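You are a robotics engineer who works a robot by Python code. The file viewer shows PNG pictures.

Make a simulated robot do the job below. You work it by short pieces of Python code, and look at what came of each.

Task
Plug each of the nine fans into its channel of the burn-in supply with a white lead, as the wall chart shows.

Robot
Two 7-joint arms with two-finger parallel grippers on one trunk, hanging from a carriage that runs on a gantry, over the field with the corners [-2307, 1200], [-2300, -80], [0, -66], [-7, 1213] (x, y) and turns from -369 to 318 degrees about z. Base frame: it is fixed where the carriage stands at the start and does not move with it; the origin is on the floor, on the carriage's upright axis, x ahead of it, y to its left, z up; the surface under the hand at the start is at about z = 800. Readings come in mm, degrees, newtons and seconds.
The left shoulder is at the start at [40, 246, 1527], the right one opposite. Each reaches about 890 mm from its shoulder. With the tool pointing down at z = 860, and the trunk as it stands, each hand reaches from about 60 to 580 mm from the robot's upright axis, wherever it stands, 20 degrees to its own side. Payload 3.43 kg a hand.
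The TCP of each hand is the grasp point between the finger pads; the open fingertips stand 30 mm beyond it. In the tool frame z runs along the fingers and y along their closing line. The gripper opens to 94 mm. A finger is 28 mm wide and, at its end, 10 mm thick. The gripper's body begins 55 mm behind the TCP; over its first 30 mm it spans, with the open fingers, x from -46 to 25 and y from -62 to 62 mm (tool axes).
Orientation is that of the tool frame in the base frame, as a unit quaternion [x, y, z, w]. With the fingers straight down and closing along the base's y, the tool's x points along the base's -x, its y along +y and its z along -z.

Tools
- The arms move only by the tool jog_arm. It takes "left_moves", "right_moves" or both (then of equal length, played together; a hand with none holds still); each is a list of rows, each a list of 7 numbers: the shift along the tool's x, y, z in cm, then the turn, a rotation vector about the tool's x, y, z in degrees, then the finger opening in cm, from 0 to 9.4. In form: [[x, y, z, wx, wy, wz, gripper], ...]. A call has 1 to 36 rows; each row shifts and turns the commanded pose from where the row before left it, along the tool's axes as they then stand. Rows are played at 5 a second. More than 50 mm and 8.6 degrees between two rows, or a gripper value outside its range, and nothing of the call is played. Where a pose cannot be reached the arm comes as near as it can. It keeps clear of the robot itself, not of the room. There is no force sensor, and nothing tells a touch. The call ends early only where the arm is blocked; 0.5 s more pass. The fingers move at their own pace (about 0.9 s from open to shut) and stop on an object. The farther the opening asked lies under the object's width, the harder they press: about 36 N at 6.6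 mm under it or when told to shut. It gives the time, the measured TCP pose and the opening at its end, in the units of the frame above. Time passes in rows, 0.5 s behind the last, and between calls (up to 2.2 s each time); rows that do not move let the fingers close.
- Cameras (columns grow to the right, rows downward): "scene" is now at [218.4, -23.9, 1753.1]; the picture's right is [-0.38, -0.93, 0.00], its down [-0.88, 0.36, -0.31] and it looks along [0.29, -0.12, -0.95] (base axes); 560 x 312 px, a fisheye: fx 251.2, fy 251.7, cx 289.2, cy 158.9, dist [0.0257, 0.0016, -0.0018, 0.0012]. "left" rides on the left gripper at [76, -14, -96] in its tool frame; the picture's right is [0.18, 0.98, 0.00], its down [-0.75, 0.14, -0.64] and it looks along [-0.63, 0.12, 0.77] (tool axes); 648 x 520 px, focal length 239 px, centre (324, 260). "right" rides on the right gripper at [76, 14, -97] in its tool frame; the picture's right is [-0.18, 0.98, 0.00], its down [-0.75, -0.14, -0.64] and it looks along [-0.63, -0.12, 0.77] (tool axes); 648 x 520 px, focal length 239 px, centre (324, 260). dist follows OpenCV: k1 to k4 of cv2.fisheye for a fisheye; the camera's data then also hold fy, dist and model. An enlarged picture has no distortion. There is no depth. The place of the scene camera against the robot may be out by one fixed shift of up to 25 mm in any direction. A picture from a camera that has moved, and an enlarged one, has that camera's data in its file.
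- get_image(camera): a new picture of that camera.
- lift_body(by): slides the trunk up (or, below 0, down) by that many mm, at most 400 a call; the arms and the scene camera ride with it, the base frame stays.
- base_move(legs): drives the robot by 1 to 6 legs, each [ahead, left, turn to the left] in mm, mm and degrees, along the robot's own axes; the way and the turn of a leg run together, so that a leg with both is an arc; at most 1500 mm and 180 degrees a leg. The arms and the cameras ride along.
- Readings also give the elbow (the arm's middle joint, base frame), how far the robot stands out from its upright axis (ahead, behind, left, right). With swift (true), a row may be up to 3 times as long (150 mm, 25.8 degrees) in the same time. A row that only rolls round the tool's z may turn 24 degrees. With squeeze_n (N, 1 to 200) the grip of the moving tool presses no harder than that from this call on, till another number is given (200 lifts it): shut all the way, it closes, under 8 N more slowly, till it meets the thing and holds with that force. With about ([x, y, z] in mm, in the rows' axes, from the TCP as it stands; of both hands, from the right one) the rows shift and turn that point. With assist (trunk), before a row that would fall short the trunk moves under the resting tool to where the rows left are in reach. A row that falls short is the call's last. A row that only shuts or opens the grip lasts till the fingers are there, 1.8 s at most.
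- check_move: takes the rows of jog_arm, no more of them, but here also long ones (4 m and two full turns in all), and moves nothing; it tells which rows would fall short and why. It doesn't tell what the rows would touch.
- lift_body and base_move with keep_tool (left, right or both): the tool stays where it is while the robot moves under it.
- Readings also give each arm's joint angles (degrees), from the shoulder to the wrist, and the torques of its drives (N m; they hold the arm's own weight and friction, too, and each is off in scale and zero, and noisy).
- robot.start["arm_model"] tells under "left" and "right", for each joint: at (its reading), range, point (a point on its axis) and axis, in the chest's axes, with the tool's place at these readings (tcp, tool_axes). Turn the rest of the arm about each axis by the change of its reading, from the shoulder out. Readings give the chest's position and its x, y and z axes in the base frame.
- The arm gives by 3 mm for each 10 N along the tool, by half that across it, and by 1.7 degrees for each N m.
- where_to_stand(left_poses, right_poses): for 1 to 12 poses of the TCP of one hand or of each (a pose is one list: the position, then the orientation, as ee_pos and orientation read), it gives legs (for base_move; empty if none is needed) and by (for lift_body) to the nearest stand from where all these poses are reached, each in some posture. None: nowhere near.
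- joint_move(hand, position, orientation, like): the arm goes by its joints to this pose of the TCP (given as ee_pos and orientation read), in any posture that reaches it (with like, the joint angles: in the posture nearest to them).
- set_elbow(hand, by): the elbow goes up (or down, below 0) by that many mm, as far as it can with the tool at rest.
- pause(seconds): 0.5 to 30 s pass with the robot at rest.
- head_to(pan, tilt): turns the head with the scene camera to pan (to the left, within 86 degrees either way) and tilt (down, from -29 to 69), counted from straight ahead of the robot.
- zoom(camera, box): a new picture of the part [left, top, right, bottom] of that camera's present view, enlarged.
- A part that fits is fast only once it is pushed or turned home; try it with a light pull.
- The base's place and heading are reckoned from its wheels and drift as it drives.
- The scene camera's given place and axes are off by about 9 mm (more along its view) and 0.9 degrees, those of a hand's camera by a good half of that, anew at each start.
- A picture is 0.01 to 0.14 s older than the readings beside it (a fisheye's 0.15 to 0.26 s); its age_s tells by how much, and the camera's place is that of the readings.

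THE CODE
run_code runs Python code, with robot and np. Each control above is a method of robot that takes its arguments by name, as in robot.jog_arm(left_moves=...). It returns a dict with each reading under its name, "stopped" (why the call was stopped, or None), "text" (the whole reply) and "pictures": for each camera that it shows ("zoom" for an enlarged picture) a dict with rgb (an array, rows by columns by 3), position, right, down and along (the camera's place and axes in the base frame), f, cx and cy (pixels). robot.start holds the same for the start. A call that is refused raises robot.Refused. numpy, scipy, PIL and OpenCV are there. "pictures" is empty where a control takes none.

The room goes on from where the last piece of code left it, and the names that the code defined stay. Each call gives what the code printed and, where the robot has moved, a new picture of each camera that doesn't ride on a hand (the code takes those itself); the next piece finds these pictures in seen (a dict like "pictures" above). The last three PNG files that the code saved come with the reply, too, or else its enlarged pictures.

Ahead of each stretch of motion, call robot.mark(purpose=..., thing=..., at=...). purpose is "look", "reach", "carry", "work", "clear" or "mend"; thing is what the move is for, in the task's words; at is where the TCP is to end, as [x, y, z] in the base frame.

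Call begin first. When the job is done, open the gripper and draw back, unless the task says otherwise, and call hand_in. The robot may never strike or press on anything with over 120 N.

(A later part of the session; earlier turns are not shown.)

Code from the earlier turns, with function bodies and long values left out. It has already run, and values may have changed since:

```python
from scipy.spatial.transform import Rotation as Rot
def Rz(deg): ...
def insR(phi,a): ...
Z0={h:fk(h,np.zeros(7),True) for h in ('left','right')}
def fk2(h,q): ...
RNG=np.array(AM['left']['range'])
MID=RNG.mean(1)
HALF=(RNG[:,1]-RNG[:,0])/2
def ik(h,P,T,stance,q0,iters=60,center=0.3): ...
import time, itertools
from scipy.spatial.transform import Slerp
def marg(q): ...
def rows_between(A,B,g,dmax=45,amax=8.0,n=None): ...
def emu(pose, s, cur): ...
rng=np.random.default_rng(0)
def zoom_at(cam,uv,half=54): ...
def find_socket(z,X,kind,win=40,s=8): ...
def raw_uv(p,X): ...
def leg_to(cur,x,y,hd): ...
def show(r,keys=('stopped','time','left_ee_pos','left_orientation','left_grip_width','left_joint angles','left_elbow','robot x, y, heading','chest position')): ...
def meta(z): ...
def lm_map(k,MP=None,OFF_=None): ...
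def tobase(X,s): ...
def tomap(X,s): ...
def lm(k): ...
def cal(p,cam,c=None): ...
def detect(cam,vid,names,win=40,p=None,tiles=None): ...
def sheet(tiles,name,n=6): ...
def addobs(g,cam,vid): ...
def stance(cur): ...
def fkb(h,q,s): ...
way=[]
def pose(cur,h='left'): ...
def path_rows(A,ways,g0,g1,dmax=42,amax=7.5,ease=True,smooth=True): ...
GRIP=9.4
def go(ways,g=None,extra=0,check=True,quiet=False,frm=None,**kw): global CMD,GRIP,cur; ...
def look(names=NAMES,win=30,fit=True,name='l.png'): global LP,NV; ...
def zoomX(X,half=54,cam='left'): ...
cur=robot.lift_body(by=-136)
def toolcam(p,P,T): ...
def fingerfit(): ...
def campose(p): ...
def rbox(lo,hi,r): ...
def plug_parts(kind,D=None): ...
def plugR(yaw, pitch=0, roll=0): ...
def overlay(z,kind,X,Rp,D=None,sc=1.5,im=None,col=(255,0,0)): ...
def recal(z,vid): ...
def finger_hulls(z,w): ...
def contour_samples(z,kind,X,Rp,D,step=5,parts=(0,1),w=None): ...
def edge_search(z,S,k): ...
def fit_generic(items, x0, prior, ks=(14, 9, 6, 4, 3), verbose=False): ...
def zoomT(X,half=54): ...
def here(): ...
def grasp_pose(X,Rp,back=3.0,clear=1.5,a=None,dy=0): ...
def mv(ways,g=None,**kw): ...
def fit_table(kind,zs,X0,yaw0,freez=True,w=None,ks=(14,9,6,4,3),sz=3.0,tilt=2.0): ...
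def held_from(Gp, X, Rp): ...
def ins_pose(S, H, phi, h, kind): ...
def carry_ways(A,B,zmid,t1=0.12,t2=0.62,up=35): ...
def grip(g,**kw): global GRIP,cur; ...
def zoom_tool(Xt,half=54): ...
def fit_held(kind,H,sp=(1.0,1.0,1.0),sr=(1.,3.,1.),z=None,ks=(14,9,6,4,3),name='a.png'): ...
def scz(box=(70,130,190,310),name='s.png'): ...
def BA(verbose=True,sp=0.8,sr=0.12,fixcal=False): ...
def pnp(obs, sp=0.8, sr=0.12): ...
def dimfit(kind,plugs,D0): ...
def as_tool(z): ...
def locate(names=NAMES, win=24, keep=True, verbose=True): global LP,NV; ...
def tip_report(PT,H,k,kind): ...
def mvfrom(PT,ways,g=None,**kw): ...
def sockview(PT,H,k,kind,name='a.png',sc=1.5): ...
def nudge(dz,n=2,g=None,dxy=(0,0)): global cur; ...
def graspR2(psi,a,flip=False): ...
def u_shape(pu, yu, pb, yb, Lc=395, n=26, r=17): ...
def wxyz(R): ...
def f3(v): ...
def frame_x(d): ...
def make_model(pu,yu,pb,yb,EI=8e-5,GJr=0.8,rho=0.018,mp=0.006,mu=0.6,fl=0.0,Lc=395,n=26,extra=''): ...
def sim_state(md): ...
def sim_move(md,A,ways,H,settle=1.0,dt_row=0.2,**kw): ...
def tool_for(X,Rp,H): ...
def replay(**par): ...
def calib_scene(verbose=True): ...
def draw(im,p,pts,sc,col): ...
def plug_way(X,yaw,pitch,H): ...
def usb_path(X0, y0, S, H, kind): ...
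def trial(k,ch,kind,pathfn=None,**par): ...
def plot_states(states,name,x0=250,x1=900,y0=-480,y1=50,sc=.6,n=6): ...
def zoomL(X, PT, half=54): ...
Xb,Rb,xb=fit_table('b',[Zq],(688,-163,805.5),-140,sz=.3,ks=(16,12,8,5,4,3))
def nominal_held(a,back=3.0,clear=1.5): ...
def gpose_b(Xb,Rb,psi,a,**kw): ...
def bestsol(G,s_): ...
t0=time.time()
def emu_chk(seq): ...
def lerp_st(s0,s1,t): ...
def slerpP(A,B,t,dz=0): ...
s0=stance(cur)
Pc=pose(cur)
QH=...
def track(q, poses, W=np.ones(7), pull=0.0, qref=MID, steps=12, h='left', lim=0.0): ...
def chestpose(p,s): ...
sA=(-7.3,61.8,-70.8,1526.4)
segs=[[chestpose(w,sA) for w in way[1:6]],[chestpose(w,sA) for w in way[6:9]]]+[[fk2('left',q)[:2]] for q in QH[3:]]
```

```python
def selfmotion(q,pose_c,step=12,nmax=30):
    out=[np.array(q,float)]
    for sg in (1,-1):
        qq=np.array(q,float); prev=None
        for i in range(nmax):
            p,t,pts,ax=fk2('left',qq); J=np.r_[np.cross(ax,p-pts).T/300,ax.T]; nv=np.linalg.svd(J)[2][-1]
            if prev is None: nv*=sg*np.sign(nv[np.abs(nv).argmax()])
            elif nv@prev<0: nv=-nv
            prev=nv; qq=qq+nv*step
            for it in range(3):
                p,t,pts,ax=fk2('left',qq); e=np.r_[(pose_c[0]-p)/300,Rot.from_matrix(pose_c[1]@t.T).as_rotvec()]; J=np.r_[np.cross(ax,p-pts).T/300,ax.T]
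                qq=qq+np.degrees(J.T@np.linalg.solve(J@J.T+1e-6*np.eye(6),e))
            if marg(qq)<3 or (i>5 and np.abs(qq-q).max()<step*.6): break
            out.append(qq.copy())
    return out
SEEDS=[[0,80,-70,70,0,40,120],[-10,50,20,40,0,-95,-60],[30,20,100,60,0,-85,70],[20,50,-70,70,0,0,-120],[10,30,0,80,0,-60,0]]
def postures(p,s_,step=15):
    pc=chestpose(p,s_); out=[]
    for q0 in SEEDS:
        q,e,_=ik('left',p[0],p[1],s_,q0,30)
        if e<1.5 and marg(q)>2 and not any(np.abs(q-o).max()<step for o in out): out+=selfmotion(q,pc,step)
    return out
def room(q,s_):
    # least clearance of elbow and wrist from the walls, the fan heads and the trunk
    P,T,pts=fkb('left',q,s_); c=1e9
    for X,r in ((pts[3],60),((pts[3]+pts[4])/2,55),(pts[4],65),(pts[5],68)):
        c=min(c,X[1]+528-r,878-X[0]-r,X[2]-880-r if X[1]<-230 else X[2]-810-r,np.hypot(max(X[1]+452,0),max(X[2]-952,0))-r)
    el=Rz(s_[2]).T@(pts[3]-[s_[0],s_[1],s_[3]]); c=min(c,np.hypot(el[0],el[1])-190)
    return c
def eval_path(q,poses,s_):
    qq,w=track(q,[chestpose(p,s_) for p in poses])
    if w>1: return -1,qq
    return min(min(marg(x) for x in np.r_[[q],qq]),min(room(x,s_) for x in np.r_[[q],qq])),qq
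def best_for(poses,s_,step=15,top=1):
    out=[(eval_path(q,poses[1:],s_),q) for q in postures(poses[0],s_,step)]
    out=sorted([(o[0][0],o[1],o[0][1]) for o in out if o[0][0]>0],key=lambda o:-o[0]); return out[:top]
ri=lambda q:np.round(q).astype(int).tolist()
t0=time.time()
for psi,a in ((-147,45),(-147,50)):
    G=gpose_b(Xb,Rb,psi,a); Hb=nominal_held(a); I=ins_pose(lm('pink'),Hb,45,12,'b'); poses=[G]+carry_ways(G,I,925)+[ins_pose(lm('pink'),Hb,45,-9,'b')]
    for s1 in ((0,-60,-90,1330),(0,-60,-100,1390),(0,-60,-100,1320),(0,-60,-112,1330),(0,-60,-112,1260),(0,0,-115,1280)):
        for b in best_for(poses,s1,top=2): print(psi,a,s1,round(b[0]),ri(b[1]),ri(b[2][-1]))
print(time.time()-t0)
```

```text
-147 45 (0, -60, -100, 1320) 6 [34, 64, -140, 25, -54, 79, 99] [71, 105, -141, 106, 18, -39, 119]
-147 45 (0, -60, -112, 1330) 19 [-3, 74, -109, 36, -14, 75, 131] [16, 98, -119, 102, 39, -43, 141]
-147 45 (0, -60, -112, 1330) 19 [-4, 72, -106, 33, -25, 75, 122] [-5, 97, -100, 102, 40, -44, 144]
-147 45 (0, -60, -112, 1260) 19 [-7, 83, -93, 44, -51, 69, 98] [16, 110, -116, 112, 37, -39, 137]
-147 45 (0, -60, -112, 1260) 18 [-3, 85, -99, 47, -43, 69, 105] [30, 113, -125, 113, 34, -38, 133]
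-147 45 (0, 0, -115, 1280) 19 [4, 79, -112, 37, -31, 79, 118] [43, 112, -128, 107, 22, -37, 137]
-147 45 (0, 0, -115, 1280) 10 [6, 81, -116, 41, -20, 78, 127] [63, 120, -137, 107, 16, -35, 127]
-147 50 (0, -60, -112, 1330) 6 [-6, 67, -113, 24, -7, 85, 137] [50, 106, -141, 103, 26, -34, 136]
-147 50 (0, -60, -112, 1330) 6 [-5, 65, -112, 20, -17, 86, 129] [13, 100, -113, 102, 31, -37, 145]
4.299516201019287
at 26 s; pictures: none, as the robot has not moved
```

```python
s1=(0,-60,-112,1330); psi,a=-147,45
G=gpose_b(Xb,Rb,psi,a); Hb=nominal_held(a); I=ins_pose(lm('pink'),Hb,45,12,'b'); Gh=(G[0]+[0,0,30],G[1])
qc=np.array(cur['left_joint angles']); Pcs=fkb('left',qc,s0)[:2]
s1h=(s1[0],s1[1],s1[2],s0[3])
qq,w=track(qc,[chestpose(Pcs,lerp_st(s0,s1h,t)) for t in np.linspace(0,1,6)[1:]]); print(qq.round(0),w,[round(room(q,lerp_st(s0,s1h,t))) for q,t in zip(qq,np.linspace(0,1,6)[1:])])
qk=qq[-1]
qg=np.array([-4,72,-106,33,-25,75,122.]); qh=track(ik('left',G[0],G[1],s1,qg,10,center=0)[0],[chestpose(Gh,s1)])[0][-1]; print('hover',ri(qh))
wp=[]
for t in np.linspace(0,1,11):
    q=qk*(1-t)+qh*t; P_,T_,pts=fkb('left',q,s1h); wp.append((P_,T_)); print(P_.round(0),T_[:,2].round(2),T_[:,0].round(2),'elbow',pts[3].round(0),'wrist',pts[5].round(0),round(room(q,s1h)))
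qq,w=track(qk,[chestpose(p,s1h) for p in wp[1:]]); print(qq.round(0),w)
```

```text
[[ 12.  19.   0.  84.  80. -77.  -3.]
 [ -2.  22.  12.  94.  82. -80.  -5.]
 [-12.  15.  30. 103.  75. -79.  -5.]
 [-15.   2.  51. 110.  61. -75.  -6.]
 [ -9.  -8.  76. 113.  43. -73.  -7.]] 0.00039516467997003236 [132, 128, 129, 96, 41]
hover [0, 79, -107, 42, -28, 72, 118]
[ 620. -301.  949.] [ 0.53 -0.01 -0.85] [-0.85 -0.01 -0.53] elbow [ 216. -142. 1054.] wrist [ 518. -300. 1110.] 41
[ 617. -479.  975.] [ 0.68 -0.26 -0.69] [-0.69  0.11 -0.72] elbow [ 255. -174. 1054.] wrist [ 489. -430. 1106.] 30
[ 549. -639. 1004.] [ 0.66 -0.57 -0.49] [-0.49  0.16 -0.85] elbow [ 291. -203. 1060.] wrist [ 424. -530. 1096.] -70
[ 429. -747. 1009.] [ 0.43 -0.85 -0.32] [-0.34  0.17 -0.93] elbow [ 325. -229. 1072.] wrist [ 347. -586. 1069.] -126
[ 295. -780.  970.] [ 0.05 -0.97 -0.25] [-0.25  0.23 -0.94] elbow [ 357. -251. 1089.] wrist [ 285. -597. 1018.] -137
[ 199. -736.  888.] [-0.34 -0.88 -0.33] [-0.16  0.4  -0.9 ] elbow [ 388. -269. 1111.] wrist [ 263. -568.  950.] -108
[ 182. -632.  790.] [-0.6  -0.62 -0.5 ] [-0.04  0.65 -0.76] elbow [ 419. -283. 1137.] wrist [ 297. -514.  885.] -68
[ 257. -498.  718.] [-0.69 -0.26 -0.68] [ 0.11  0.89 -0.45] elbow [ 448. -293. 1169.] wrist [ 387. -449.  847.] -101
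[ 399. -366.  710.] [-0.62  0.11 -0.78] [0.16 0.99 0.01] elbow [ 476. -300. 1206.] wrist [ 517. -386.  858.] -90
[ 565. -259.  783.] [-0.49  0.4  -0.77] [-0.01  0.88  0.47] elbow [ 501. -303. 1250.] wrist [ 658. -336.  930.] -18
[ 708. -188.  924.] [-0.39  0.59 -0.71] [-0.39  0.59  0.71] elbow [ 521. -303. 1300.] wrist [ 781. -301. 1059.] 29
[[  -0.   -2.   64.  106.   37.  -55.   -4.]
 [   6.   -1.   54.   99.   23.  -39.   -0.]
 [   8.   -2.   46.   93.    7.  -25.    4.]
 [   6.   -2.   39.   85.  -12.  -14.    8.]
 [   1.    2.   34.   76.  -32.   -8.   12.]
 [  -4.   10.   31.   63.  -51.   -7.   15.]
 [  -7.   22.   27.   47.  -67.   -8.   20.]
 [  -2.   39.   17.   13.  -79.  -10.   19.]
 [  -2.   58.  -68.   24.  -65.   55.   65.]
 [  -3.   69. -102.   24.  -56.   78.   93.]] 0.23822581883317917
at 26 s; pictures: none, as the robot has not moved
```

```python
pcs=chestpose(Pcs,s0); SM=selfmotion(qc,pcs,10)
SM.sort(key=lambda q:q[6])
for q in SM: print(ri(q),fkb('left',q,s0)[2][3].round(0))
def transit(A,Gh,zmid=None):
    M=slerpP(A,Gh,.5); M=(np.r_[M[0][:2],zmid or max(A[0][2],Gh[0][2])+5],M[1]); N=slerpP(A,Gh,.92); N=(Gh[0]+[0,0,35]+(A[0]-Gh[0])*[.08,.08,0],N[1])
    return [M,N,Gh]
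res=[]
for s1 in ((0,-60,-112,1330),(0,-60,-112,1290),(0,-20,-115,1290),(0,-60,-120,1300)):
  for q in SM[::2]:
    s1h=(s1[0],s1[1],s1[2],s0[3])
    qq,w=track(q,[chestpose(Pcs,lerp_st(s0,s1h,t)) for t in np.linspace(0,1,5)[1:]]+[chestpose(Pcs,s1)])
    if w>1: continue
    m,q2=eval_path(qq[-1],transit(Pcs,Gh)+[G]+carry_ways(G,I,925),s1)
    if m>0: print(s1,ri(q),round(min(map(marg,qq))),round(m),ri(qq[-1]),ri(q2[3]),ri(q2[-1]))
```

```text
[42, -18, 48, 74, 64, -28, -39] [ 235. -146. 1159.]
[38, -16, 41, 73, 67, -32, -35] [ 244. -133. 1146.]
[36, -13, 35, 73, 69, -37, -31] [ 254. -120. 1135.]
[33, -10, 28, 72, 71, -42, -27] [ 265. -107. 1125.]
[31, -6, 22, 71, 73, -47, -23] [ 278.  -94. 1117.]
[29, -3, 16, 71, 74, -52, -19] [ 292.  -80. 1110.]
[27, 1, 10, 71, 75, -57, -15] [ 307.  -67. 1105.]
[26, 4, 4, 71, 75, -62, -10] [ 323.  -55. 1102.]
[25, 8, -2, 71, 74, -67, -5] [ 338.  -42. 1100.]
[24, 12, -6, 71, 72, -72, 1] [ 353.  -30. 1100.]
[23, 15, -11, 72, 69, -76, 7] [ 367.  -18. 1101.]
[22, 18, -14, 74, 65, -79, 14] [ 379.   -6. 1102.]
[21, 20, -16, 75, 60, -81, 22] [ 389.    4. 1103.]
[20, 22, -17, 77, 53, -83, 29] [ 396.   14. 1104.]
[19, 24, -17, 78, 47, -84, 36] [ 403.   22. 1105.]
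[18, 25, -17, 80, 40, -85, 43] [ 408.   30. 1106.]
[17, 26, -16, 81, 33, -86, 49] [ 412.   36. 1107.]
[17, 27, -15, 82, 26, -86, 56] [ 416.   41. 1108.]
[16, 28, -15, 82, 18, -86, 63] [ 419.   45. 1109.]
[16, 29, -14, 83, 11, -86, 69] [ 422.   48. 1111.]
[16, 29, -13, 83, 3, -86, 76] [ 425.   50. 1112.]
[16, 30, -12, 83, -4, -86, 82] [ 428.   51. 1114.]
[16, 30, -11, 83, -12, -86, 89] [ 431.   50. 1116.]
[17, 31, -10, 82, -19, -86, 95] [ 435.   49. 1119.]
[18, 31, -10, 82, -26, -86, 102] [ 438.   47. 1122.]
[19, 32, -10, 81, -34, -85, 108] [ 443.   43. 1126.]
[20, 32, -11, 79, -41, -85, 115] [ 447.   39. 1131.]
[22, 33, -12, 78, -48, -84, 122] [ 453.   34. 1137.]
[24, 34, -14, 77, -54, -83, 129] [ 459.   29. 1143.]
[26, 35, -16, 75, -60, -81, 136] [ 466.   24. 1152.]
[28, 37, -20, 74, -65, -79, 142] [ 474.   18. 1161.]
[31, 39, -24, 73, -69, -76, 149] [ 482.   13. 1172.]
[34, 40, -30, 72, -72, -73, 155] [ 491.    8. 1184.]
[37, 42, -36, 71, -74, -69, 160] [ 499.    3. 1197.]
[41, 44, -43, 71, -74, -65, 164] [ 506.   -2. 1211.]
[45, 45, -50, 71, -75, -61, 168] [ 513.   -7. 1224.]
at 26 s; pictures: none, as the robot has not moved
```

```python
t0=time.time()
for psi,a in ((-147,45),(-160,45),(-150,42)):
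  G=gpose_b(Xb,Rb,psi,a); Hb=nominal_held(a); I=ins_pose(lm('pink'),Hb,45,12,'b'); Gh=(G[0]+[0,0,30],G[1])
  for s1 in ((0,-66,-90,1370),(0,-66,-100,1395),(0,-66,-100,1370),(0,-66,-115,1360),(0,-66,-80,1350)):
    ps=[q for q in postures(G,s1,12) if q[5]<0]; ps.sort(key=lambda q:-marg(q))
    for q in ps[:2]:
        tr=transit(Pcs,Gh)
        qb,wb=track(q,[chestpose(p,s1) for p in [Gh,tr[1],tr[0],Pcs]]); qf,wf=track(q,[chestpose(p,s1) for p in carry_ways(G,I,925)])
        print(psi,a,s1,ri(q),'back',round(min(map(marg,qb))),round(wb),ri(qb[-1]),'fwd',round(min(map(marg,qf))),round(wf),ri(qf[-1]),round(min(room(x,s1) for x in qf)))
print(time.time()-t0)
```

```text
-147 45 (0, -66, -90, 1370) [14, 46, 45, 16, -21, -101, -11] back 0 80 [-29, 20, 41, 112, -74, -83, 134] fwd 0 0 [-3, -7, 65, 100, -21, -47, 2] 39
-147 45 (0, -66, -90, 1370) [16, 43, 36, 19, 18, -103, -45] back 2 30 [-28, 18, 31, 115, 27, -86, 44] fwd 4 162 [36, 27, 72, 45, 34, -60, -58] -8
-147 45 (0, -66, -100, 1370) [-3, 48, 65, 17, -25, -100, -11] back 1 81 [-28, 6, 46, 117, 40, -82, 22] fwd 1 0 [14, -9, 99, 101, -32, -52, -16] 39
-147 45 (0, -66, -100, 1370) [1, 45, 53, 20, 22, -102, -52] back 0 2 [-29, 5, 49, 118, 23, -82, 37] fwd 9 3 [60, 10, 135, 102, -3, -65, -99] 35
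-147 45 (0, -66, -115, 1360) [-23, 47, 86, 12, 0, -96, -38] back 7 192 [-25, 57, 112, 16, 10, -90, -26] fwd 0 147 [-31, 49, 147, 18, -54, -89, -9] -15
-147 45 (0, -66, -115, 1360) [-23, 47, 86, 12, 1, -96, -38] back 7 240 [-30, 55, 133, 10, 7, -68, -29] fwd 10 71 [5, -3, 116, 99, -47, -50, 1] 14
-147 45 (0, -66, -80, 1350) [33, 40, 16, 13, 23, -103, -47] back 1 129 [57, 40, 14, 10, 82, -94, -62] fwd 2 0 [30, -21, 83, 100, -5, -55, -50] 39
-147 45 (0, -66, -80, 1350) [29, 42, 30, 17, -21, -105, -9] back 0 162 [51, 58, 0, 5, -75, -52, 77] fwd 3 107 [46, 54, 0, 14, -78, -34, 57] 5
-160 45 (0, -66, -90, 1370) [12, 46, 43, 20, -47, -101, 5] back 5 83 [-28, 16, 40, 116, -10, -86, 73] fwd 1 0 [-9, -3, 59, 100, -20, -46, 9] 64
-160 45 (0, -66, -90, 1370) [16, 40, 23, 20, 46, -101, -77] back 0 8 [-27, 19, 29, 115, 36, -86, 38] fwd 6 0 [10, -12, 78, 100, -21, -51, -16] 38
-160 45 (0, -66, -100, 1395) [2, 41, 46, 21, 30, -96, -65] back 1 85 [-27, 3, 47, 114, 32, -78, 29] fwd 6 0 [63, 16, 141, 98, 0, -63, -110] 31
-160 45 (0, -66, -100, 1395) [-4, 43, 58, 24, -27, -97, -15] back 2 16 [-24, 2, 47, 113, 42, -77, 18] fwd 7 0 [1, -8, 86, 97, -29, -45, -4] 44
-160 45 (0, -66, -100, 1370) [-4, 48, 60, 18, -51, -97, 6] back 1 18 [-29, 5, 48, 118, 25, -82, 36] fwd 4 0 [52, 4, 130, 102, -13, -64, -78] 58
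-160 45 (0, -66, -100, 1370) [2, 42, 41, 23, 49, -100, -82] back 1 18 [-30, 4, 53, 118, 3, -82, 54] fwd 0 1 [64, 14, 137, 102, 3, -65, -109] 26
-160 45 (0, -66, -115, 1360) [-17, 41, 70, 21, 44, -95, -84] back 2 20 [-16, -9, 81, 118, 22, -79, 16] fwd 1 0 [59, 40, 146, 101, 27, -70, -138] -15
-160 45 (0, -66, -115, 1360) [-27, 42, 87, 23, -43, -96, -7] back 3 85 [-24, -6, 89, 117, -41, -79, 75] fwd 6 0 [9, -2, 120, 99, -47, -52, -3] 66
-160 45 (0, -66, -80, 1350) [29, 43, 25, 15, -47, -102, 8] back 0 148 [50, 52, 56, 11, -83, -112, 79] fwd 4 0 [-10, 5, 39, 100, -14, -49, 15] 55
-160 45 (0, -66, -80, 1350) [31, 36, 5, 16, 47, -103, -76] back 0 142 [59, 43, -2, 10, 84, -113, -64] fwd 6 0 [13, -15, 64, 100, -10, -53, -25] 35
-150 42 (0, -66, -90, 1370) [11, 46, 51, 20, -40, -102, 3] back 3 89 [-28, 16, 38, 116, -2, -86, 67] fwd 8 0 [1, -10, 70, 100, -22, -44, -4] 35
-150 42 (0, -66, -90, 1370) [15, 41, 32, 21, 39, -102, -66] back 1 8 [-28, 17, 32, 116, 20, -86, 50] fwd 8 1 [55, -7, 124, 100, -16, -58, -77] 50
-150 42 (0, -66, -100, 1395) [0, 43, 56, 21, 17, -97, -49] back 2 20 [-25, 3, 47, 114, 38, -78, 22] fwd 3 0 [60, 15, 144, 97, -14, -63, -98] 38
-150 42 (0, -66, -100, 1395) [-3, 44, 63, 21, -17, -97, -19] back 2 15 [-27, 3, 47, 114, 32, -78, 28] fwd 7 0 [12, -10, 99, 96, -32, -44, -16] 49
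-150 42 (0, -66, -100, 1370) [3, 44, 49, 19, 43, -99, -73] back 0 9 [-30, 4, 53, 118, 3, -82, 54] fwd 1 0 [67, 18, 142, 102, -3, -66, -111] 22
-150 42 (0, -66, -100, 1370) [-5, 47, 70, 20, -43, -100, 3] back 1 9 [-29, 5, 48, 118, 24, -82, 37] fwd 1 0 [19, -9, 104, 100, -34, -50, -20] 49
-150 42 (0, -66, -115, 1360) [-26, 42, 93, 22, -31, -98, -13] back 3 155 [-12, 44, 112, 48, -38, -106, 34] fwd 5 0 [16, 1, 128, 98, -49, -52, -12] 49
-150 42 (0, -66, -115, 1360) [-19, 43, 79, 19, 33, -96, -70] back 4 81 [4, -1, 89, 115, 69, -72, -47] fwd 2 27 [46, 20, 145, 105, -17, -71, -78] -13
-150 42 (0, -66, -80, 1350) [28, 44, 33, 16, -42, -103, 8] back 0 149 [51, 52, 54, 12, -80, -112, 79] fwd 2 0 [-10, 2, 40, 100, -12, -45, 12] 49
-150 42 (0, -66, -80, 1350) [34, 38, 13, 12, 43, -101, -67] back 0 141 [59, 42, -3, 10, 84, -112, -62] fwd 2 0 [33, -21, 88, 100, -12, -52, -50] 49
4.135403871536255
at 26 s; pictures: none, as the robot has not moved
```

```python
def elbow_sim(q,by):
    q=np.array(q,float); pc=fk2('left',q)[:2]; z0=fk2('left',q)[2][3][2]
    for i in range(200):
        p,t,pts,ax=fk2('left',q); rem=z0+by-pts[3][2]
        if abs(rem)<1.5: break
        J=np.r_[np.cross(ax,p-pts).T/300,ax.T]; nv=np.linalg.svd(J)[2][-1]; gz=np.cross(ax[:3],pts[3]-pts[:3])[:,2]@nv[:3]
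        if abs(gz)<1: break
        qn=q+nv*np.clip(np.degrees(rem/gz),-3,3)
        for it in range(2):
            p,t,pts,ax=fk2('left',qn); e=np.r_[(pc[0]-p)/300,Rot.from_matrix(pc[1]@t.T).as_rotvec()]; J=np.r_[np.cross(ax,p-pts).T/300,ax.T]
            qn=qn+np.degrees(J.T@np.linalg.solve(J@J.T+1e-6*np.eye(6),e))
        if marg(qn)<2: break
        q=qn
    return q
psi,a=-147,45
G=gpose_b(Xb,Rb,psi,a); Hb=nominal_held(a); I=ins_pose(lm('pink'),Hb,45,12,'b'); Gh=(G[0]+[0,0,30],G[1])
t0=time.time(); res=[]
for phi in (30,55,80):
  for aa in (45,62,80):
    for pos in ((650,-260,965),(690,-220,960)):
      W1=(np.array(pos,float),insR(phi,aa)); q1,w=track(qc,[chestpose(W1,s0)])
      if w>1: continue
      for by in (0,80,160):
        q2=elbow_sim(q1[-1],by) if by else q1[-1]
        s1=(0,-60,-112,1330); s1h=s1[:3]+(s0[3],)
        qq,w=track(q2,[chestpose(W1,lerp_st(s0,s1h,t)) for t in np.linspace(0,1,5)[1:]]+[chestpose(W1,s1)])
        if w>1: continue
        m,q3=eval_path(qq[-1],transit(W1,Gh)+[G]+carry_ways(G,I,925),s1)
        if m>0: print(phi,aa,pos,by,ri(q1[-1]),ri(q2),round(min(map(marg,qq))),ri(qq[-1]),round(m),ri(q3[3]),ri(q3[-1]))
print(time.time()-t0)
```

```text
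8.740433692932129
at 26 s; pictures: none, as the robot has not moved
```

```python
s1=(0,-60,-112,1330); s1h=s1[:3]+(s0[3],)
qg=ik('left',G[0],G[1],s1,[-4,72,-106,33,-25,75,122.],10,center=0)[0]
for phi,aa,pos in ((55,62,(650,-260,965)),(55,45,(650,-260,965)),(80,45,(690,-220,960)),(57,90,(690,-220,960))):
    W1=(np.array(pos,float),insR(phi,aa)); tr=transit(W1,Gh)
    qb,wb=track(qg,[chestpose(p,s1) for p in [Gh,tr[1],tr[0],W1]]); print(phi,aa,'back',[ri(q) for q in qb],round(wb),fkb('left',qb[-1],s1)[2][3].round())
    qk,wk=track(qb[-1],[chestpose(W1,s1h)]+[chestpose(W1,lerp_st(s1h,s0,t)) for t in np.linspace(0,1,4)[1:]]); print('    at present stand',ri(qk[-1]),round(wk),fkb('left',qk[-1],s0)[2][3].round())
    q1,w=track(qc,[chestpose(W1,s0)]); print('    forward',ri(q1[-1]),fkb('left',q1[-1],s0)[2][3].round(),[ri(elbow_sim(q1[-1],b)) for b in (60,120,200)])
```

```text
55 62 back [[0, 79, -107, 42, -28, 72, 118], [-8, 93, -99, 61, -17, 62, 128], [4, 119, -113, 96, 11, 29, 139], [20, 121, -132, 113, 39, -10, 128]] 0 [ 520. -234. 1469.]
    at present stand [47, 73, -70, 89, -41, -23, 110] 0 [ 569.  109. 1311.]
    forward [18, -2, 40, 92, 8, -79, -33] [ 286.  -15. 1076.] [[38, -11, 54, 86, 58, -67, -98], [53, -14, 74, 86, 62, -55, -119], [71, -13, 98, 87, 57, -40, -137]]
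55 45 back [[0, 79, -107, 42, -28, 72, 118], [-11, 94, -97, 63, -11, 61, 132], [2, 119, -117, 100, 22, 20, 141], [17, 104, -147, 109, 76, -29, 120]] 0 [ 539. -272. 1386.]
    at present stand [47, 77, -85, 97, -9, -30, 103] 0 [ 570.  135. 1322.]
    forward [11, -5, 48, 96, -24, -59, -10] [ 260.   18. 1063.] [[33, -20, 70, 97, 0, -64, -60], [34, -21, 71, 97, 1, -64, -62], [34, -21, 71, 97, 1, -64, -62]]
80 45 back [[0, 79, -107, 42, -28, 72, 118], [-13, 93, -97, 62, -8, 61, 131], [0, 111, -126, 90, 39, 25, 135], [6, 98, -146, 93, 81, -16, 118]] 34 [ 537. -289. 1357.]
    at present stand [1, 78, -32, 85, -14, 2, 74] 31 [ 557.  184. 1304.]
    forward [33, 3, 84, 76, -68, -77, -25] [ 346.  -58. 1112.] [[49, -3, 84, 82, 43, -84, -133], [59, 3, 93, 75, 71, -74, -169], [59, 3, 93, 75, 71, -74, -169]]
57 90 back [[0, 79, -107, 42, -28, 72, 118], [-4, 90, -101, 57, -24, 65, 122], [2, 112, -111, 84, 1, 46, 136], [13, 119, -122, 97, 16, 22, 136]] 0 [ 518. -259. 1464.]
    at present stand [51, 55, -50, 50, -81, -20, 90] 0 [ 547.   21. 1274.]
    forward [26, 19, 23, 69, 28, -101, -43] [ 404.  -11. 1118.] [[37, 22, 12, 51, 81, -100, -90], [37, 22, 12, 51, 81, -100, -90], [37, 22, 12, 51, 81, -100, -90]]
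at 26 s; pictures: none, as the robot has not moved
```

```python
HP=np.array([[sx*14,sy*24,30] for sx in(-1,1) for sy in(-1,1)]+[[sx*25,sy*62,z] for sx in(-1,1) for sy in(-1,1) for z in(-55,-115)]+[[-46,sy*25,z] for sy in(-1,1) for z in(-55,-115)]+[[x,-10+y,z] for x,z in((66,-80),(92,-100),(72,-122)) for y in(-17,17)],float)
def hand_room(P,T):
    X=P+HP@T.T
    return np.array([X[:,2].min(),878-X[:,0].max(),np.hypot(np.maximum(X[:,1]+452,0),np.maximum(X[:,2]-952,0)).min()])
def jpath(q0,q1,s_,n=12):
    o=[]
    for t in np.linspace(0,1,n+1):
        q=q0*(1-t)+q1*t; P_,T_,pts=fkb('left',q,s_); o.append(np.r_[P_,hand_room(P_,T_),room(q,s_)])
    return np.array(o)
for phi,aa,pos in ((55,62,(650,-260,965)),(55,62,(670,-230,980)),(55,75,(680,-220,980)),(40,62,(660,-250,975)),(57,90,(690,-220,980))):
    W1=(np.array(pos,float),insR(phi,aa)); tr=transit(W1,Gh)
    qb,wb=track(qg,[chestpose(p,s1) for p in [Gh,tr[1],tr[0],W1]])
    qk,wk=track(qb[-1],[chestpose(W1,s1h)]+[chestpose(W1,lerp_st(s1h,s0,t)) for t in np.linspace(0,1,4)[1:]])
    o=jpath(qc,qk[-1],s0); print(phi,aa,pos,ri(qk[-1]),'margin',round(min(map(marg,np.r_[qb,qk])))); print(o[::2].round(0))
```

```text
55 62 (650, -260, 965) [47, 73, -70, 89, -41, -23, 110] margin 7
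[[ 620. -301.  949.  916.  230.   94.  141.]
 [ 677. -374. 1048. 1017.  165.   85.  126.]
 [ 682. -439. 1119. 1072.  156.  130.  107.]
 [ 657. -477. 1136. 1078.  180.  133.  110.]
 [ 635. -467. 1097. 1054.  204.  120.  137.]
 [ 634. -395. 1028.  997.  202.   57.  192.]
 [ 650. -260.  965.  932.  179.  157.  204.]]
55 62 (670, -230, 980) [38, 77, -60, 92, -42, -21, 108] margin 3
[[ 620. -301.  949.  916.  230.   94.  141.]
 [ 689. -357. 1042. 1011.  153.   91.  138.]
 [ 707. -411. 1111. 1064.  131.  132.  128.]
 [ 690. -444. 1130. 1072.  147.  139.  136.]
 [ 669. -433. 1097. 1054.  170.  119.  167.]
 [ 662. -363. 1034. 1004.  175.   84.  209.]
 [ 670. -230.  980.  947.  159.  187.  187.]]
55 75 (680, -220, 980) [39, 69, -48, 79, -64, -18, 103] margin 10
[[ 620. -301.  949.  916.  230.   94.  141.]
 [ 689. -361. 1027.  996.  152.   79.  134.]
 [ 710. -419. 1082. 1045.  127.  104.  121.]
 [ 700. -452. 1092. 1051.  138.  115.  126.]
 [ 682. -435. 1060. 1031.  158.   79.  154.]
 [ 676. -356. 1010.  978.  154.   73.  183.]
 [ 680. -220.  980.  947.  142.  201.  149.]]
40 62 (660, -250, 975) [45, 71, -65, 90, -49, -31, 125] margin 14
[[ 620. -301.  949.  916.  230.   94.  141.]
 [ 675. -372. 1043. 1010.  167.   81.  127.]
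 [ 682. -434. 1108. 1069.  157.  129.  108.]
 [ 660. -468. 1124. 1076.  177.  134.  111.]
 [ 641. -455. 1089. 1056.  197.  108.  137.]
 [ 642. -382. 1028.  995.  198.   64.  190.]
 [ 660. -250.  975.  942.  181.  167.  208.]]
57 90 (690, -220, 980) [53, 57, -50, 53, -84, -20, 92] margin 0
[[ 620. -301.  949.  916.  230.   94.  141.]
 [ 678. -380. 1011.  980.  163.   54.  115.]
 [ 695. -449. 1046. 1016.  142.   64.   88.]
 [ 691. -479. 1042. 1010.  147.   58.   87.]
 [ 686. -451. 1009.  975.  154.   23.  113.]
 [ 688. -359.  977.  943.  136.   61.  150.]
 [ 690. -220.  980.  950.  122.  196.  100.]]
at 26 s; pictures: none, as the robot has not moved
```

```python
def egrad(q):
    p,t,pts,ax=fk2('left',q); J=np.r_[np.cross(ax,p-pts).T/300,ax.T]; nv=np.linalg.svd(J)[2][-1]; nv*=np.sign(nv[6])
    return np.cross(ax[:3],pts[3]-pts[:3])[:,2]@nv[:3]
print('now',egrad(qc))
t0=time.time()
for phi in (-10,0,10,20):
  for aa in (57,70,80):
    for pos in ((650,-270,965),(680,-230,970)):
      W1=(np.array(pos,float),insR(phi,aa)); q1,w=track(qc,[chestpose(W1,s0)]); gz=egrad(q1[-1])
      line=[phi,aa,pos,ri(q1[-1]),round(gz)]
      if w<1 and gz>0:
        for by in (60,110,160):
          q2=elbow_sim(q1[-1],by)
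          qq,w=track(q2,[chestpose(W1,lerp_st(s0,s1h,t)) for t in np.linspace(0,1,5)[1:]]+[chestpose(W1,s1)])
          m,q3=eval_path(qq[-1],transit(W1,Gh)+[G]+carry_ways(G,I,925),s1)
          line.append((by,ri(q2),round(min(map(marg,qq))),round(m),ri(q3[3])))
      print(line)
print(time.time()-t0)
```

```text
now 1.2026740423323505
[-10, 57, (650, -270, 965), [27, 16, -9, 67, 83, -76, -1], 10, (60, [27, 16, -9, 67, 83, -76, -1], 0, -1, [-21, 37, 84, 37, -4, -110, -34]), (110, [27, 16, -9, 67, 83, -76, -1], 0, -1, [-21, 37, 84, 37, -4, -110, -34]), (160, [27, 16, -9, 67, 83, -76, -1], 0, -1, [-21, 37, 84, 37, -4, -110, -34])]
[-10, 57, (680, -230, 970), [23, 20, -4, 73, 81, -77, -3], 12, (60, [15, 30, -11, 81, 51, -89, 35], 21, -1, [-21, 37, 85, 37, -6, -110, -33]), (110, [15, 30, -11, 81, 51, -89, 35], 21, -1, [-21, 37, 85, 37, -6, -110, -33]), (160, [15, 30, -11, 81, 51, -89, 35], 21, -1, [-21, 37, 85, 37, -6, -110, -33])]
[-10, 70, (650, -270, 965), [30, 18, -5, 65, 81, -89, -4], -18]
[-10, 70, (680, -230, 970), [26, 22, 0, 69, 78, -91, -6], -19]
[-10, 80, (650, -270, 965), [32, 19, -1, 62, 76, -97, -4], -34]
[-10, 80, (680, -230, 970), [28, 22, 4, 65, 74, -99, -6], -32]
[0, 57, (650, -270, 965), [21, 16, -4, 76, 72, -75, -3], 7, (60, [23, 39, -12, 78, -66, -80, 138], 0, -1, [-4, 67, -104, 23, -39, 79, 108]), (110, [35, 48, -34, 75, -76, -67, 159], 0, -1, [-4, 67, -104, 23, -39, 79, 108]), (160, [46, 52, -54, 75, -75, -57, 169], 0, -1, [-4, 67, -104, 23, -39, 79, 108])]
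[0, 57, (680, -230, 970), [17, 18, 3, 81, 68, -75, -4], 7, (60, [15, 41, -2, 82, -62, -79, 128], 0, -1, [-4, 67, -104, 23, -39, 79, 109]), (110, [25, 51, -22, 79, -73, -67, 151], 0, -1, [-4, 67, -104, 23, -39, 79, 109]), (160, [39, 58, -48, 79, -72, -55, 165], 0, -1, [-4, 67, -104, 23, -39, 79, 109])]
[0, 70, (650, -270, 965), [25, 17, -1, 72, 71, -87, -7], -18]
[0, 70, (680, -230, 970), [22, 19, 6, 75, 68, -88, -9], -17]
[0, 80, (650, -270, 965), [29, 18, 3, 66, 69, -96, -8], -30]
[0, 80, (680, -230, 970), [26, 21, 8, 70, 66, -98, -11], -29]
[10, 57, (650, -270, 965), [16, 14, 2, 83, 60, -73, -4], 3, (60, [15, 39, -6, 85, -51, -77, 114], 0, -1, [-4, 69, -104, 26, -36, 78, 111]), (110, [26, 49, -25, 81, -65, -66, 140], 0, -1, [-4, 69, -104, 26, -36, 78, 111]), (160, [40, 56, -50, 81, -67, -56, 155], 0, -1, [-4, 69, -104, 26, -36, 78, 111])]
[10, 57, (680, -230, 970), [13, 14, 11, 87, 54, -73, -6], 2, (60, [8, 40, 4, 88, -49, -75, 107], 0, -1, [-4, 68, -104, 25, -37, 78, 110]), (110, [16, 51, -13, 85, -62, -66, 131], 0, -1, [-4, 68, -104, 25, -37, 78, 110]), (160, [28, 60, -35, 85, -64, -56, 147], 0, -1, [-5, 74, -115, 36, 14, 75, 155])]
[10, 70, (650, -270, 965), [22, 15, 5, 77, 62, -86, -10], -17]
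[10, 70, (680, -230, 970), [19, 17, 12, 80, 58, -87, -13], -16]
[10, 80, (650, -270, 965), [27, 17, 6, 70, 61, -95, -13], -27]
[10, 80, (680, -230, 970), [24, 19, 12, 73, 59, -96, -16], -25]
[20, 57, (650, -270, 965), [13, 10, 11, 88, 46, -71, -8], -2]
[20, 57, (680, -230, 970), [11, 9, 20, 91, 40, -71, -10], -4]
[20, 70, (650, -270, 965), [20, 13, 11, 81, 52, -85, -15], -15]
[20, 70, (680, -230, 970), [18, 14, 18, 83, 48, -86, -18], -15]
[20, 80, (650, -270, 965), [25, 16, 10, 73, 54, -95, -18], -23]
[20, 80, (680, -230, 970), [23, 18, 16, 75, 51, -96, -21], -22]
4.20180606842041
at 26 s; pictures: none, as the robot has not moved
```

```python
_P0,_T0,_p0,_a0=Z0['left']
_K=np.array([[[0,-a[2],a[1]],[a[2],0,-a[0]],[-a[1],a[0],0]] for a in _a0]); _K2=_K@_K
def bfk(Q):
    N=len(Q); Rm=np.broadcast_to(np.eye(3),(N,3,3)); t=np.zeros((N,3)); pts=np.zeros((N,7,3)); ax=np.zeros((N,7,3)); th=np.radians(Q)
    for i in range(7):
        pts[:,i]=Rm@_p0[i]+t; ax[:,i]=Rm@_a0[i]
        Rm=Rm@(np.eye(3)+np.sin(th[:,i])[:,None,None]*_K[i]+(1-np.cos(th[:,i]))[:,None,None]*_K2[i]); t=pts[:,i]-Rm@_p0[i]
    return Rm@_P0+t,Rm@_T0,pts,ax
def bstep(Q,Pc,Tc,cap=None,lam=1e-5):
    p,t,pts,ax=bfk(Q); D=Tc@t.transpose(0,2,1)
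    w=np.c_[D[:,2,1]-D[:,1,2],D[:,0,2]-D[:,2,0],D[:,1,0]-D[:,0,1]]/2
    if cap: w=Rot.from_matrix(D).as_rotvec()
    e=np.c_[(Pc-p)/300,w]; J=np.concatenate([np.cross(ax,p[:,None]-pts)/300,ax],2)
    dq=(J@np.linalg.solve(J.transpose(0,2,1)@J+lam*np.eye(6),e[...,None]))[...,0]
    if cap: dq*=np.minimum(1,cap/(np.abs(dq).max(1)+1e-9))[:,None]
    return Q+np.degrees(dq),np.linalg.norm(e,axis=1)*300,pts
def bB(S): c,s=np.cos(np.radians(S[:,2])),np.sin(np.radians(S[:,2])); z=0*c; return np.stack([np.c_[c,-s,z],np.c_[s,c,z],np.c_[z,z,z+1]],1)
def bmarg(Q): return np.minimum((Q-RNG[:,0]).min(1),(RNG[:,1]-Q).min(1))
def broom(pts,B,C):
    X=pts@B.transpose(0,2,1)+C[:,None]; c=np.hypot(pts[:,3,0],pts[:,3,1])-190
    for Y,r in ((X[:,3],60),((X[:,3]+X[:,4])/2,55),(X[:,4],65),(X[:,5],68)):
        c=np.minimum.reduce([c,Y[:,1]+528-r,878-Y[:,0]-r,np.where(Y[:,1]<-250,Y[:,2]-860-r,Y[:,2]-800-r+np.maximum(Y[:,1]-60,0)),np.hypot(np.maximum(Y[:,1]+452,0),np.maximum(Y[:,2]-952,0))-r])
    return c
def binit(p,S,Q):
    B=bB(S); C=S[:,[0,1,3]]; Pc=((p[0]-C)[:,None]@B)[:,0]; Tc=B.transpose(0,2,1)@p[1]
    for it in range(30):
        Q,e,_=bstep(Q,Pc,Tc,cap=0.4,lam=1e-3); Q=np.clip(Q,RNG[:,0]+4,RNG[:,1]-4)
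    return Q,e<1
def btrack(Q,S,A,poses,ds=20,da=4.5):
    # returns joints at each pose, running least margin, and the largest joint step per row
    B=bB(S); C=S[:,[0,1,3]]; m=bmarg(Q); out=[]; ms=[]; P,T=A; sp=np.zeros(len(Q)); Bt=B.transpose(0,2,1)
    for Pn,Tn in poses:
        n=max(1,int(np.ceil(max(np.linalg.norm(Pn-P)/ds,np.degrees(Rot.from_matrix(T.T@Tn).magnitude())/da)))); Ts=Slerp([0,1],Rot.from_matrix([T,Tn]))(np.arange(1,n+1)/n).as_matrix()
        for i in range(n):
            Pc=((P+(Pn-P)*(i+1)/n-C)[:,None]@B)[:,0]; Tc=Bt@Ts[i]; Q0=Q
            Q,e,_=bstep(Q,Pc,Tc); Q,e,pts=bstep(Q,Pc,Tc); Q=np.clip(Q,RNG[:,0]-1,RNG[:,1]+1)
            m=np.minimum(m,np.minimum(bmarg(Q),broom(pts,B,C))); m[e>8]=-2; sp=np.maximum(sp,np.abs(Q-Q0).max(1))
        out.append(Q.copy()); ms.append(m.copy()); P,T=Pn,Tn
    return np.array(out),np.array(ms),sp
def rand_st(N,rx=(-350,0),ry=(-60,350),hd=(-125,-20),cz=(1250,1560)): return np.c_[rng.uniform(*rx,N),rng.uniform(*ry,N),rng.uniform(*hd,N),rng.uniform(*cz,N)]
def rand_q(N): return rng.uniform([-30,0,-120,20,-60,-90,-140],[70,90,130,110,60,90,140],(N,7))
def withdraw(I,up=60): return (I[0]-I[1][:,2]*45+[0,0,up-35],I[1])
def cycle_poses(Xu,yu,ch,Xb_,yb,fan,phi,au=57,ab=50):
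    Hu,Hb_=nominal_held(au),nominal_held(ab)
    Gu=grasp_pose(np.r_[Xu,805.5],plugR(yu),a=au); Iu=ins_pose(lm('u%d'%ch),Hu,0,12,'u'); Iu2=ins_pose(lm('u%d'%ch),Hu,0,-9,'u')
    Gb=grasp_pose(np.r_[Xb_,805.5],plugR(yb),a=ab); Ib=ins_pose(lm(fan),Hb_,phi,12,'b'); Ib2=ins_pose(lm(fan),Hb_,phi,-9,'b'); Wd=withdraw(Iu2)
    return Gu,carry_ways(Gu,Iu,915)+[Iu2,Wd]+transit(Wd,(Gb[0]+[0,0,30],Gb[1]))+[Gb]+carry_ways(Gb,Ib,930)+[Ib2]
t0=time.time()
for lab,args in (('L3',((562,-155),0,3,(520,-140),-130,'yellow',60)),('L5',((395,-203),8,5,(345,-180),-120,'orange',50))):
    Gu,ps=cycle_poses(*args); S=rand_st(4000); Q,ok=binit(Gu,S,rand_q(4000)); S,Q=S[ok],Q[ok]
    qq,ms,sp=btrack(Q,S,Gu,ps); o=np.argsort(-ms[-1])[:6]
    print(lab,len(S),'usb ok',(ms[4]>10).sum(),'grasp ok',(ms[9]>10).sum(),time.time()-t0)
    for i in o: print('  ',round(ms[-1][i]),round(sp[i]),ri(S[i]),ri(Q[i]),ri(qq[4][i]),ri(qq[9][i]),ri(qq[-1][i]))
```

```text
L3 899 usb ok 47 grasp ok 0 2.037494421005249
   -1 11 [-45, -27, -80, 1407] [33, 13, 132, 74, 12, -106, 31] [-10, 33, -11, 95, 22, -81, 76] [16, 25, 42, 38, -5, -116, -6] [12, -12, 63, 86, -19, -51, -29]
   -2 346 [-148, 126, -51, 1336] [43, 44, -68, 43, -18, 31, -132] [63, -15, -148, 1, -22, 50, -130] [0, -24, -148, 1, -85, -22, -65] [-67, 23, 84, 145, 85, 41, 173]
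   -2 346 [-136, 288, -91, 1337] [-18, 64, -16, 59, 3, 24, -114] [58, 33, -38, 14, -27, -57, -173] [-67, -24, -2, 145, 85, -11, 173] [101, -24, -9, 145, 85, -95, -28]
   -2 346 [-171, 58, -64, 1315] [47, 9, 104, 63, -3, -94, 63] [32, 26, -21, 65, -6, -80, 80] [171, 111, -148, 1, -85, -116, 34] [34, 12, 24, 51, -16, -48, -7]
   -2 346 [-7, 13, -35, 1428] [30, 35, -64, 53, -19, 24, -149] [57, -24, -103, 3, -43, -33, -173] [86, -12, -148, 93, -24, -14, -173] [171, -24, -148, 145, -85, 116, -173]
   -2 346 [-19, 287, -95, 1445] [25, 56, -121, 46, 54, -10, -66] [59, 15, -148, 16, -19, 41, -104] [-67, 51, 99, 145, 85, -12, -173] [-67, 148, 148, 145, -85, 72, -173]
L5 1892 usb ok 95 grasp ok 0 5.121324300765991
   -1 10 [-28, 272, -89, 1262] [76, 72, -143, 112, 41, -41, -95] [94, 16, -143, 59, -70, 5, -135] [84, 38, -148, 49, -28, 81, -173] [99, 14, -148, 76, -47, -19, -163]
   -1 9 [-33, 97, -76, 1344] [37, 66, -119, 106, 55, -27, -115] [77, 23, -115, 78, -83, -29, -130] [79, 35, -146, 63, -33, 65, -173] [91, 6, -148, 91, -48, -37, -154]
   -1 10 [-24, 100, -65, 1282] [17, 67, -78, 116, 28, -27, -126] [83, 9, -113, 72, -85, -25, -136] [87, 22, -148, 63, -36, 70, -173] [101, -10, -148, 90, -46, -26, -153]
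   -1 10 [-34, 109, -69, 1294] [16, 70, -80, 114, 33, -26, -123] [80, 16, -109, 73, -85, -28, -136] [86, 27, -148, 63, -35, 70, -173] [99, -3, -148, 91, -47, -29, -154]
   -1 8 [-28, 163, -79, 1368] [56, 53, -143, 96, 58, -37, -99] [86, 6, -148, 65, -61, 0, -124] [71, 28, -148, 45, -19, 75, -173] [86, 4, -148, 75, -44, -30, -160]
   -1 11 [-3, 59, -107, 1525] [-8, 36, -108, 49, 79, -38, -84] [42, 48, -104, 77, -61, -42, -125] [23, 51, -115, 44, 0, 61, -173] [54, 34, -134, 80, -37, -58, -157]
at 26 s; pictures: none, as the robot has not moved
```

```python
def via(A,B,ts,zs):
    return [(np.r_[slerpP(A,B,t)[0][:2],z],slerpP(A,B,t)[1]) for t,z in zip(ts,zs)]
def cycle2(Xu,yu,ch,phiu,Xb_,yb,fan,phi,nxt,au=57,ab=57,phimid=None):
    Hu,Hb_=nominal_held(au),nominal_held(ab)
    Gu=grasp_pose(np.r_[Xu,805.5],plugR(yu),a=au); Iu=ins_pose(lm('u%d'%ch),Hu,phiu,12,'u'); Iu2=ins_pose(lm('u%d'%ch),Hu,phiu,-9,'u')
    Gb=grasp_pose(np.r_[Xb_,805.5],plugR(yb),a=ab); Ib=ins_pose(lm(fan),Hb_,phi,12,'b'); Ib2=ins_pose(lm(fan),Hb_,phi,-9,'b'); Wd=withdraw(Iu2)
    Gh=(Gb[0]+[0,0,30],Gb[1])
    tr=transit(Wd,Gh) if phimid is None else [(np.r_[(Wd[0]+Gh[0])[:2]/2,940],insR(phimid,85))]+transit((np.r_[(Wd[0]+Gh[0])[:2]/2,940],insR(phimid,85)),Gh,900)[1:]
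    return Gu,carry_ways(Gu,Iu,915)+[Iu2,Wd]+tr+[Gb]+carry_ways(Gb,Ib,930)+[Ib2]
t0=time.time()
for lab,args,kw in (('Y3 left',((562,-155),0,3,0,(570,-170),105,'yellow',80,None),dict(phimid=90)),('Y3 right',((562,-155),0,3,0,(570,-170),105,'yellow',80,None),dict(phimid=-90)),
                 ('M3',((562,-155),0,3,180,(540,-150),130,'yellow',110,None),{}),('M5',((395,-203),8,5,180,(400,-180),120,'orange',110,None),{}),('M2',((661,-170),15,2,180,(620,-160),130,'blue',110,None),{})):
    Gu,ps=cycle2(*args,**kw); S=rand_st(5000); Q,ok=binit(Gu,S,rand_q(5000)); S,Q=S[ok],Q[ok]
    qq,ms,sp=btrack(Q,S,Gu,ps); o=np.argsort(-ms[-1])[:4]
    print(lab,len(S),'usb ok',(ms[4]>10).sum(),'grasp ok',(ms[9]>10).sum(),time.time()-t0)
    for i in o: print('  ',round(ms[-1][i]),round(sp[i]),ri(S[i]),ri(Q[i]),ri(qq[4][i]),ri(qq[9][i]),ri(qq[-1][i]))
```

```text
Y3 left 1147 usb ok 73 grasp ok 18 2.89036226272583
   16 7 [-83, 190, -90, 1389] [44, 20, 128, 65, 31, -88, 24] [24, 18, 3, 53, 49, -66, 34] [12, 45, -36, 64, -13, -87, -41] [32, 19, 57, 42, -11, -52, -40]
   14 8 [-177, 153, -95, 1352] [32, 37, 131, 50, 32, -90, 29] [15, 26, 19, 62, 38, -70, 32] [-7, 54, -14, 68, -17, -80, -42] [32, 34, 68, 32, -18, -55, -42]
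   13 8 [-122, 14, -65, 1381] [43, 12, 107, 57, 39, -92, 18] [21, 10, -10, 65, 51, -66, 22] [26, 46, -64, 72, -8, -84, -45] [35, 5, 47, 49, -14, -60, -48]
   13 9 [-69, 158, -74, 1393] [45, 1, 120, 67, -17, -85, 67] [34, 20, -30, 50, 5, -75, 86] [41, 30, -68, 46, -47, -80, -8] [48, 23, -2, 15, -29, -27, 5]
Y3 right 1167 usb ok 60 grasp ok 0 6.197137117385864
   4 12 [-84, 222, -107, 1415] [-7, 58, -113, 32, 70, -19, -49] [51, 63, -95, 52, -54, -23, -168] [29, 54, -78, 45, -66, -49, 33] [17, 65, -56, 37, -15, 12, 92]
   4 12 [-42, 122, -91, 1459] [9, 53, -127, 38, 71, -16, -64] [72, 39, -141, 63, -47, -15, -140] [41, 37, -105, 45, -69, -46, 47] [32, 60, -79, 53, -9, 0, 93]
   3 9 [-12, 222, -115, 1432] [-18, 57, -98, 46, 74, -22, -63] [31, 68, -72, 63, -58, -33, -160] [18, 54, -67, 51, -73, -52, 46] [-1, 74, -57, 57, 0, 1, 112]
   1 11 [-117, 196, -108, 1376] [-10, 61, -124, 31, 77, -29, -43] [41, 74, -80, 63, -56, -28, -171] [30, 65, -84, 59, -68, -45, 41] [23, 78, -83, 48, 0, 15, 113]
M3 1105 usb ok 0 grasp ok 0 8.658936977386475
   -1 11 [-33, 70, -86, 1400] [27, 64, -143, 64, 77, -15, -79] [62, 47, -127, 28, -37, 67, 1] [59, 31, -131, 55, -83, -12, 77] [57, 66, -113, 60, -4, 21, 78]
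   -2 346 [-115, 9, -66, 1330] [21, 78, -90, 73, 35, 24, -100] [82, 39, -148, 39, 0, 74, 33] [36, 18, 148, 1, 85, 116, -148] [171, -24, -148, 145, -85, 116, -173]
   -2 346 [-257, 179, -94, 1262] [27, 44, 130, 39, -36, -87, 101] [72, 23, 130, 145, -85, 116, -173] [-67, 98, 148, 65, -85, -115, 173] [171, 148, -148, 1, -85, -100, -75]
   -2 346 [-189, 334, -109, 1292] [-30, 50, 51, 36, -47, 25, -159] [112, -23, 148, 1, 85, -116, 50] [163, -24, -148, 145, -85, 116, -173] [-67, 148, 148, 1, -85, -97, 78]
M5 2375 usb ok 36 grasp ok 0 12.511677503585815
   5 11 [-137, 80, -99, 1475] [9, 51, -132, 54, 76, -38, -70] [40, 58, -112, 33, -14, 61, 16] [44, 30, -126, 44, -75, -14, 76] [44, 68, -116, 77, 14, -4, 88]
   3 20 [-16, 288, -109, 1434] [-26, 1, 34, 85, -12, -5, -168] [37, 32, 67, 18, 1, -85, -135] [20, 25, -31, 41, 21, -102, -55] [34, -7, 76, 66, 6, -60, -82]
   2 9 [-21, 29, -124, 1514] [-50, -5, 22, 62, 14, 37, -146] [-34, 37, 34, 44, -75, 3, -47] [-24, 23, -1, 63, -58, -92, 32] [-46, 13, 26, 88, -21, -12, 23]
   1 11 [-95, 104, -104, 1487] [12, 45, -143, 54, 78, -52, -66] [38, 62, -119, 42, 7, 55, 35] [45, 24, -140, 43, -71, 2, 85] [50, 65, -129, 78, 20, -10, 97]
M2 899 usb ok 0 grasp ok 0 15.097229719161987
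   -2 346 [-4, 126, -61, 1318] [44, 66, -95, 80, 17, -2, -100] [-67, 118, -65, 70, -85, 45, 173] [47, 0, -57, 14, 55, -88, -103] [48, -22, 49, 54, 41, -68, -119]
   -2 346 [-51, 103, -76, 1430] [48, 24, 140, 49, 31, -68, 16] [14, 32, 148, 1, -29, 116, 12] [171, 130, -148, 62, 61, -112, 173] [171, 106, -148, 140, -36, -79, 10]
   -2 346 [-28, 229, -113, 1406] [-50, 40, 10, 57, 21, 19, -106] [20, 65, -96, 11, 2, 83, 36] [0, 38, 2, 41, 20, -90, -67] [34, 15, 96, 61, 10, -74, -103]
   -2 346 [-106, 286, -67, 1335] [49, 31, -76, 10, -2, 28, -107] [171, 148, -148, 1, -85, 66, -173] [-63, 146, -148, 1, -85, -116, -173] [52, 27, -43, 62, -49, -51, 18]
at 26 s; pictures: none, as the robot has not moved
```

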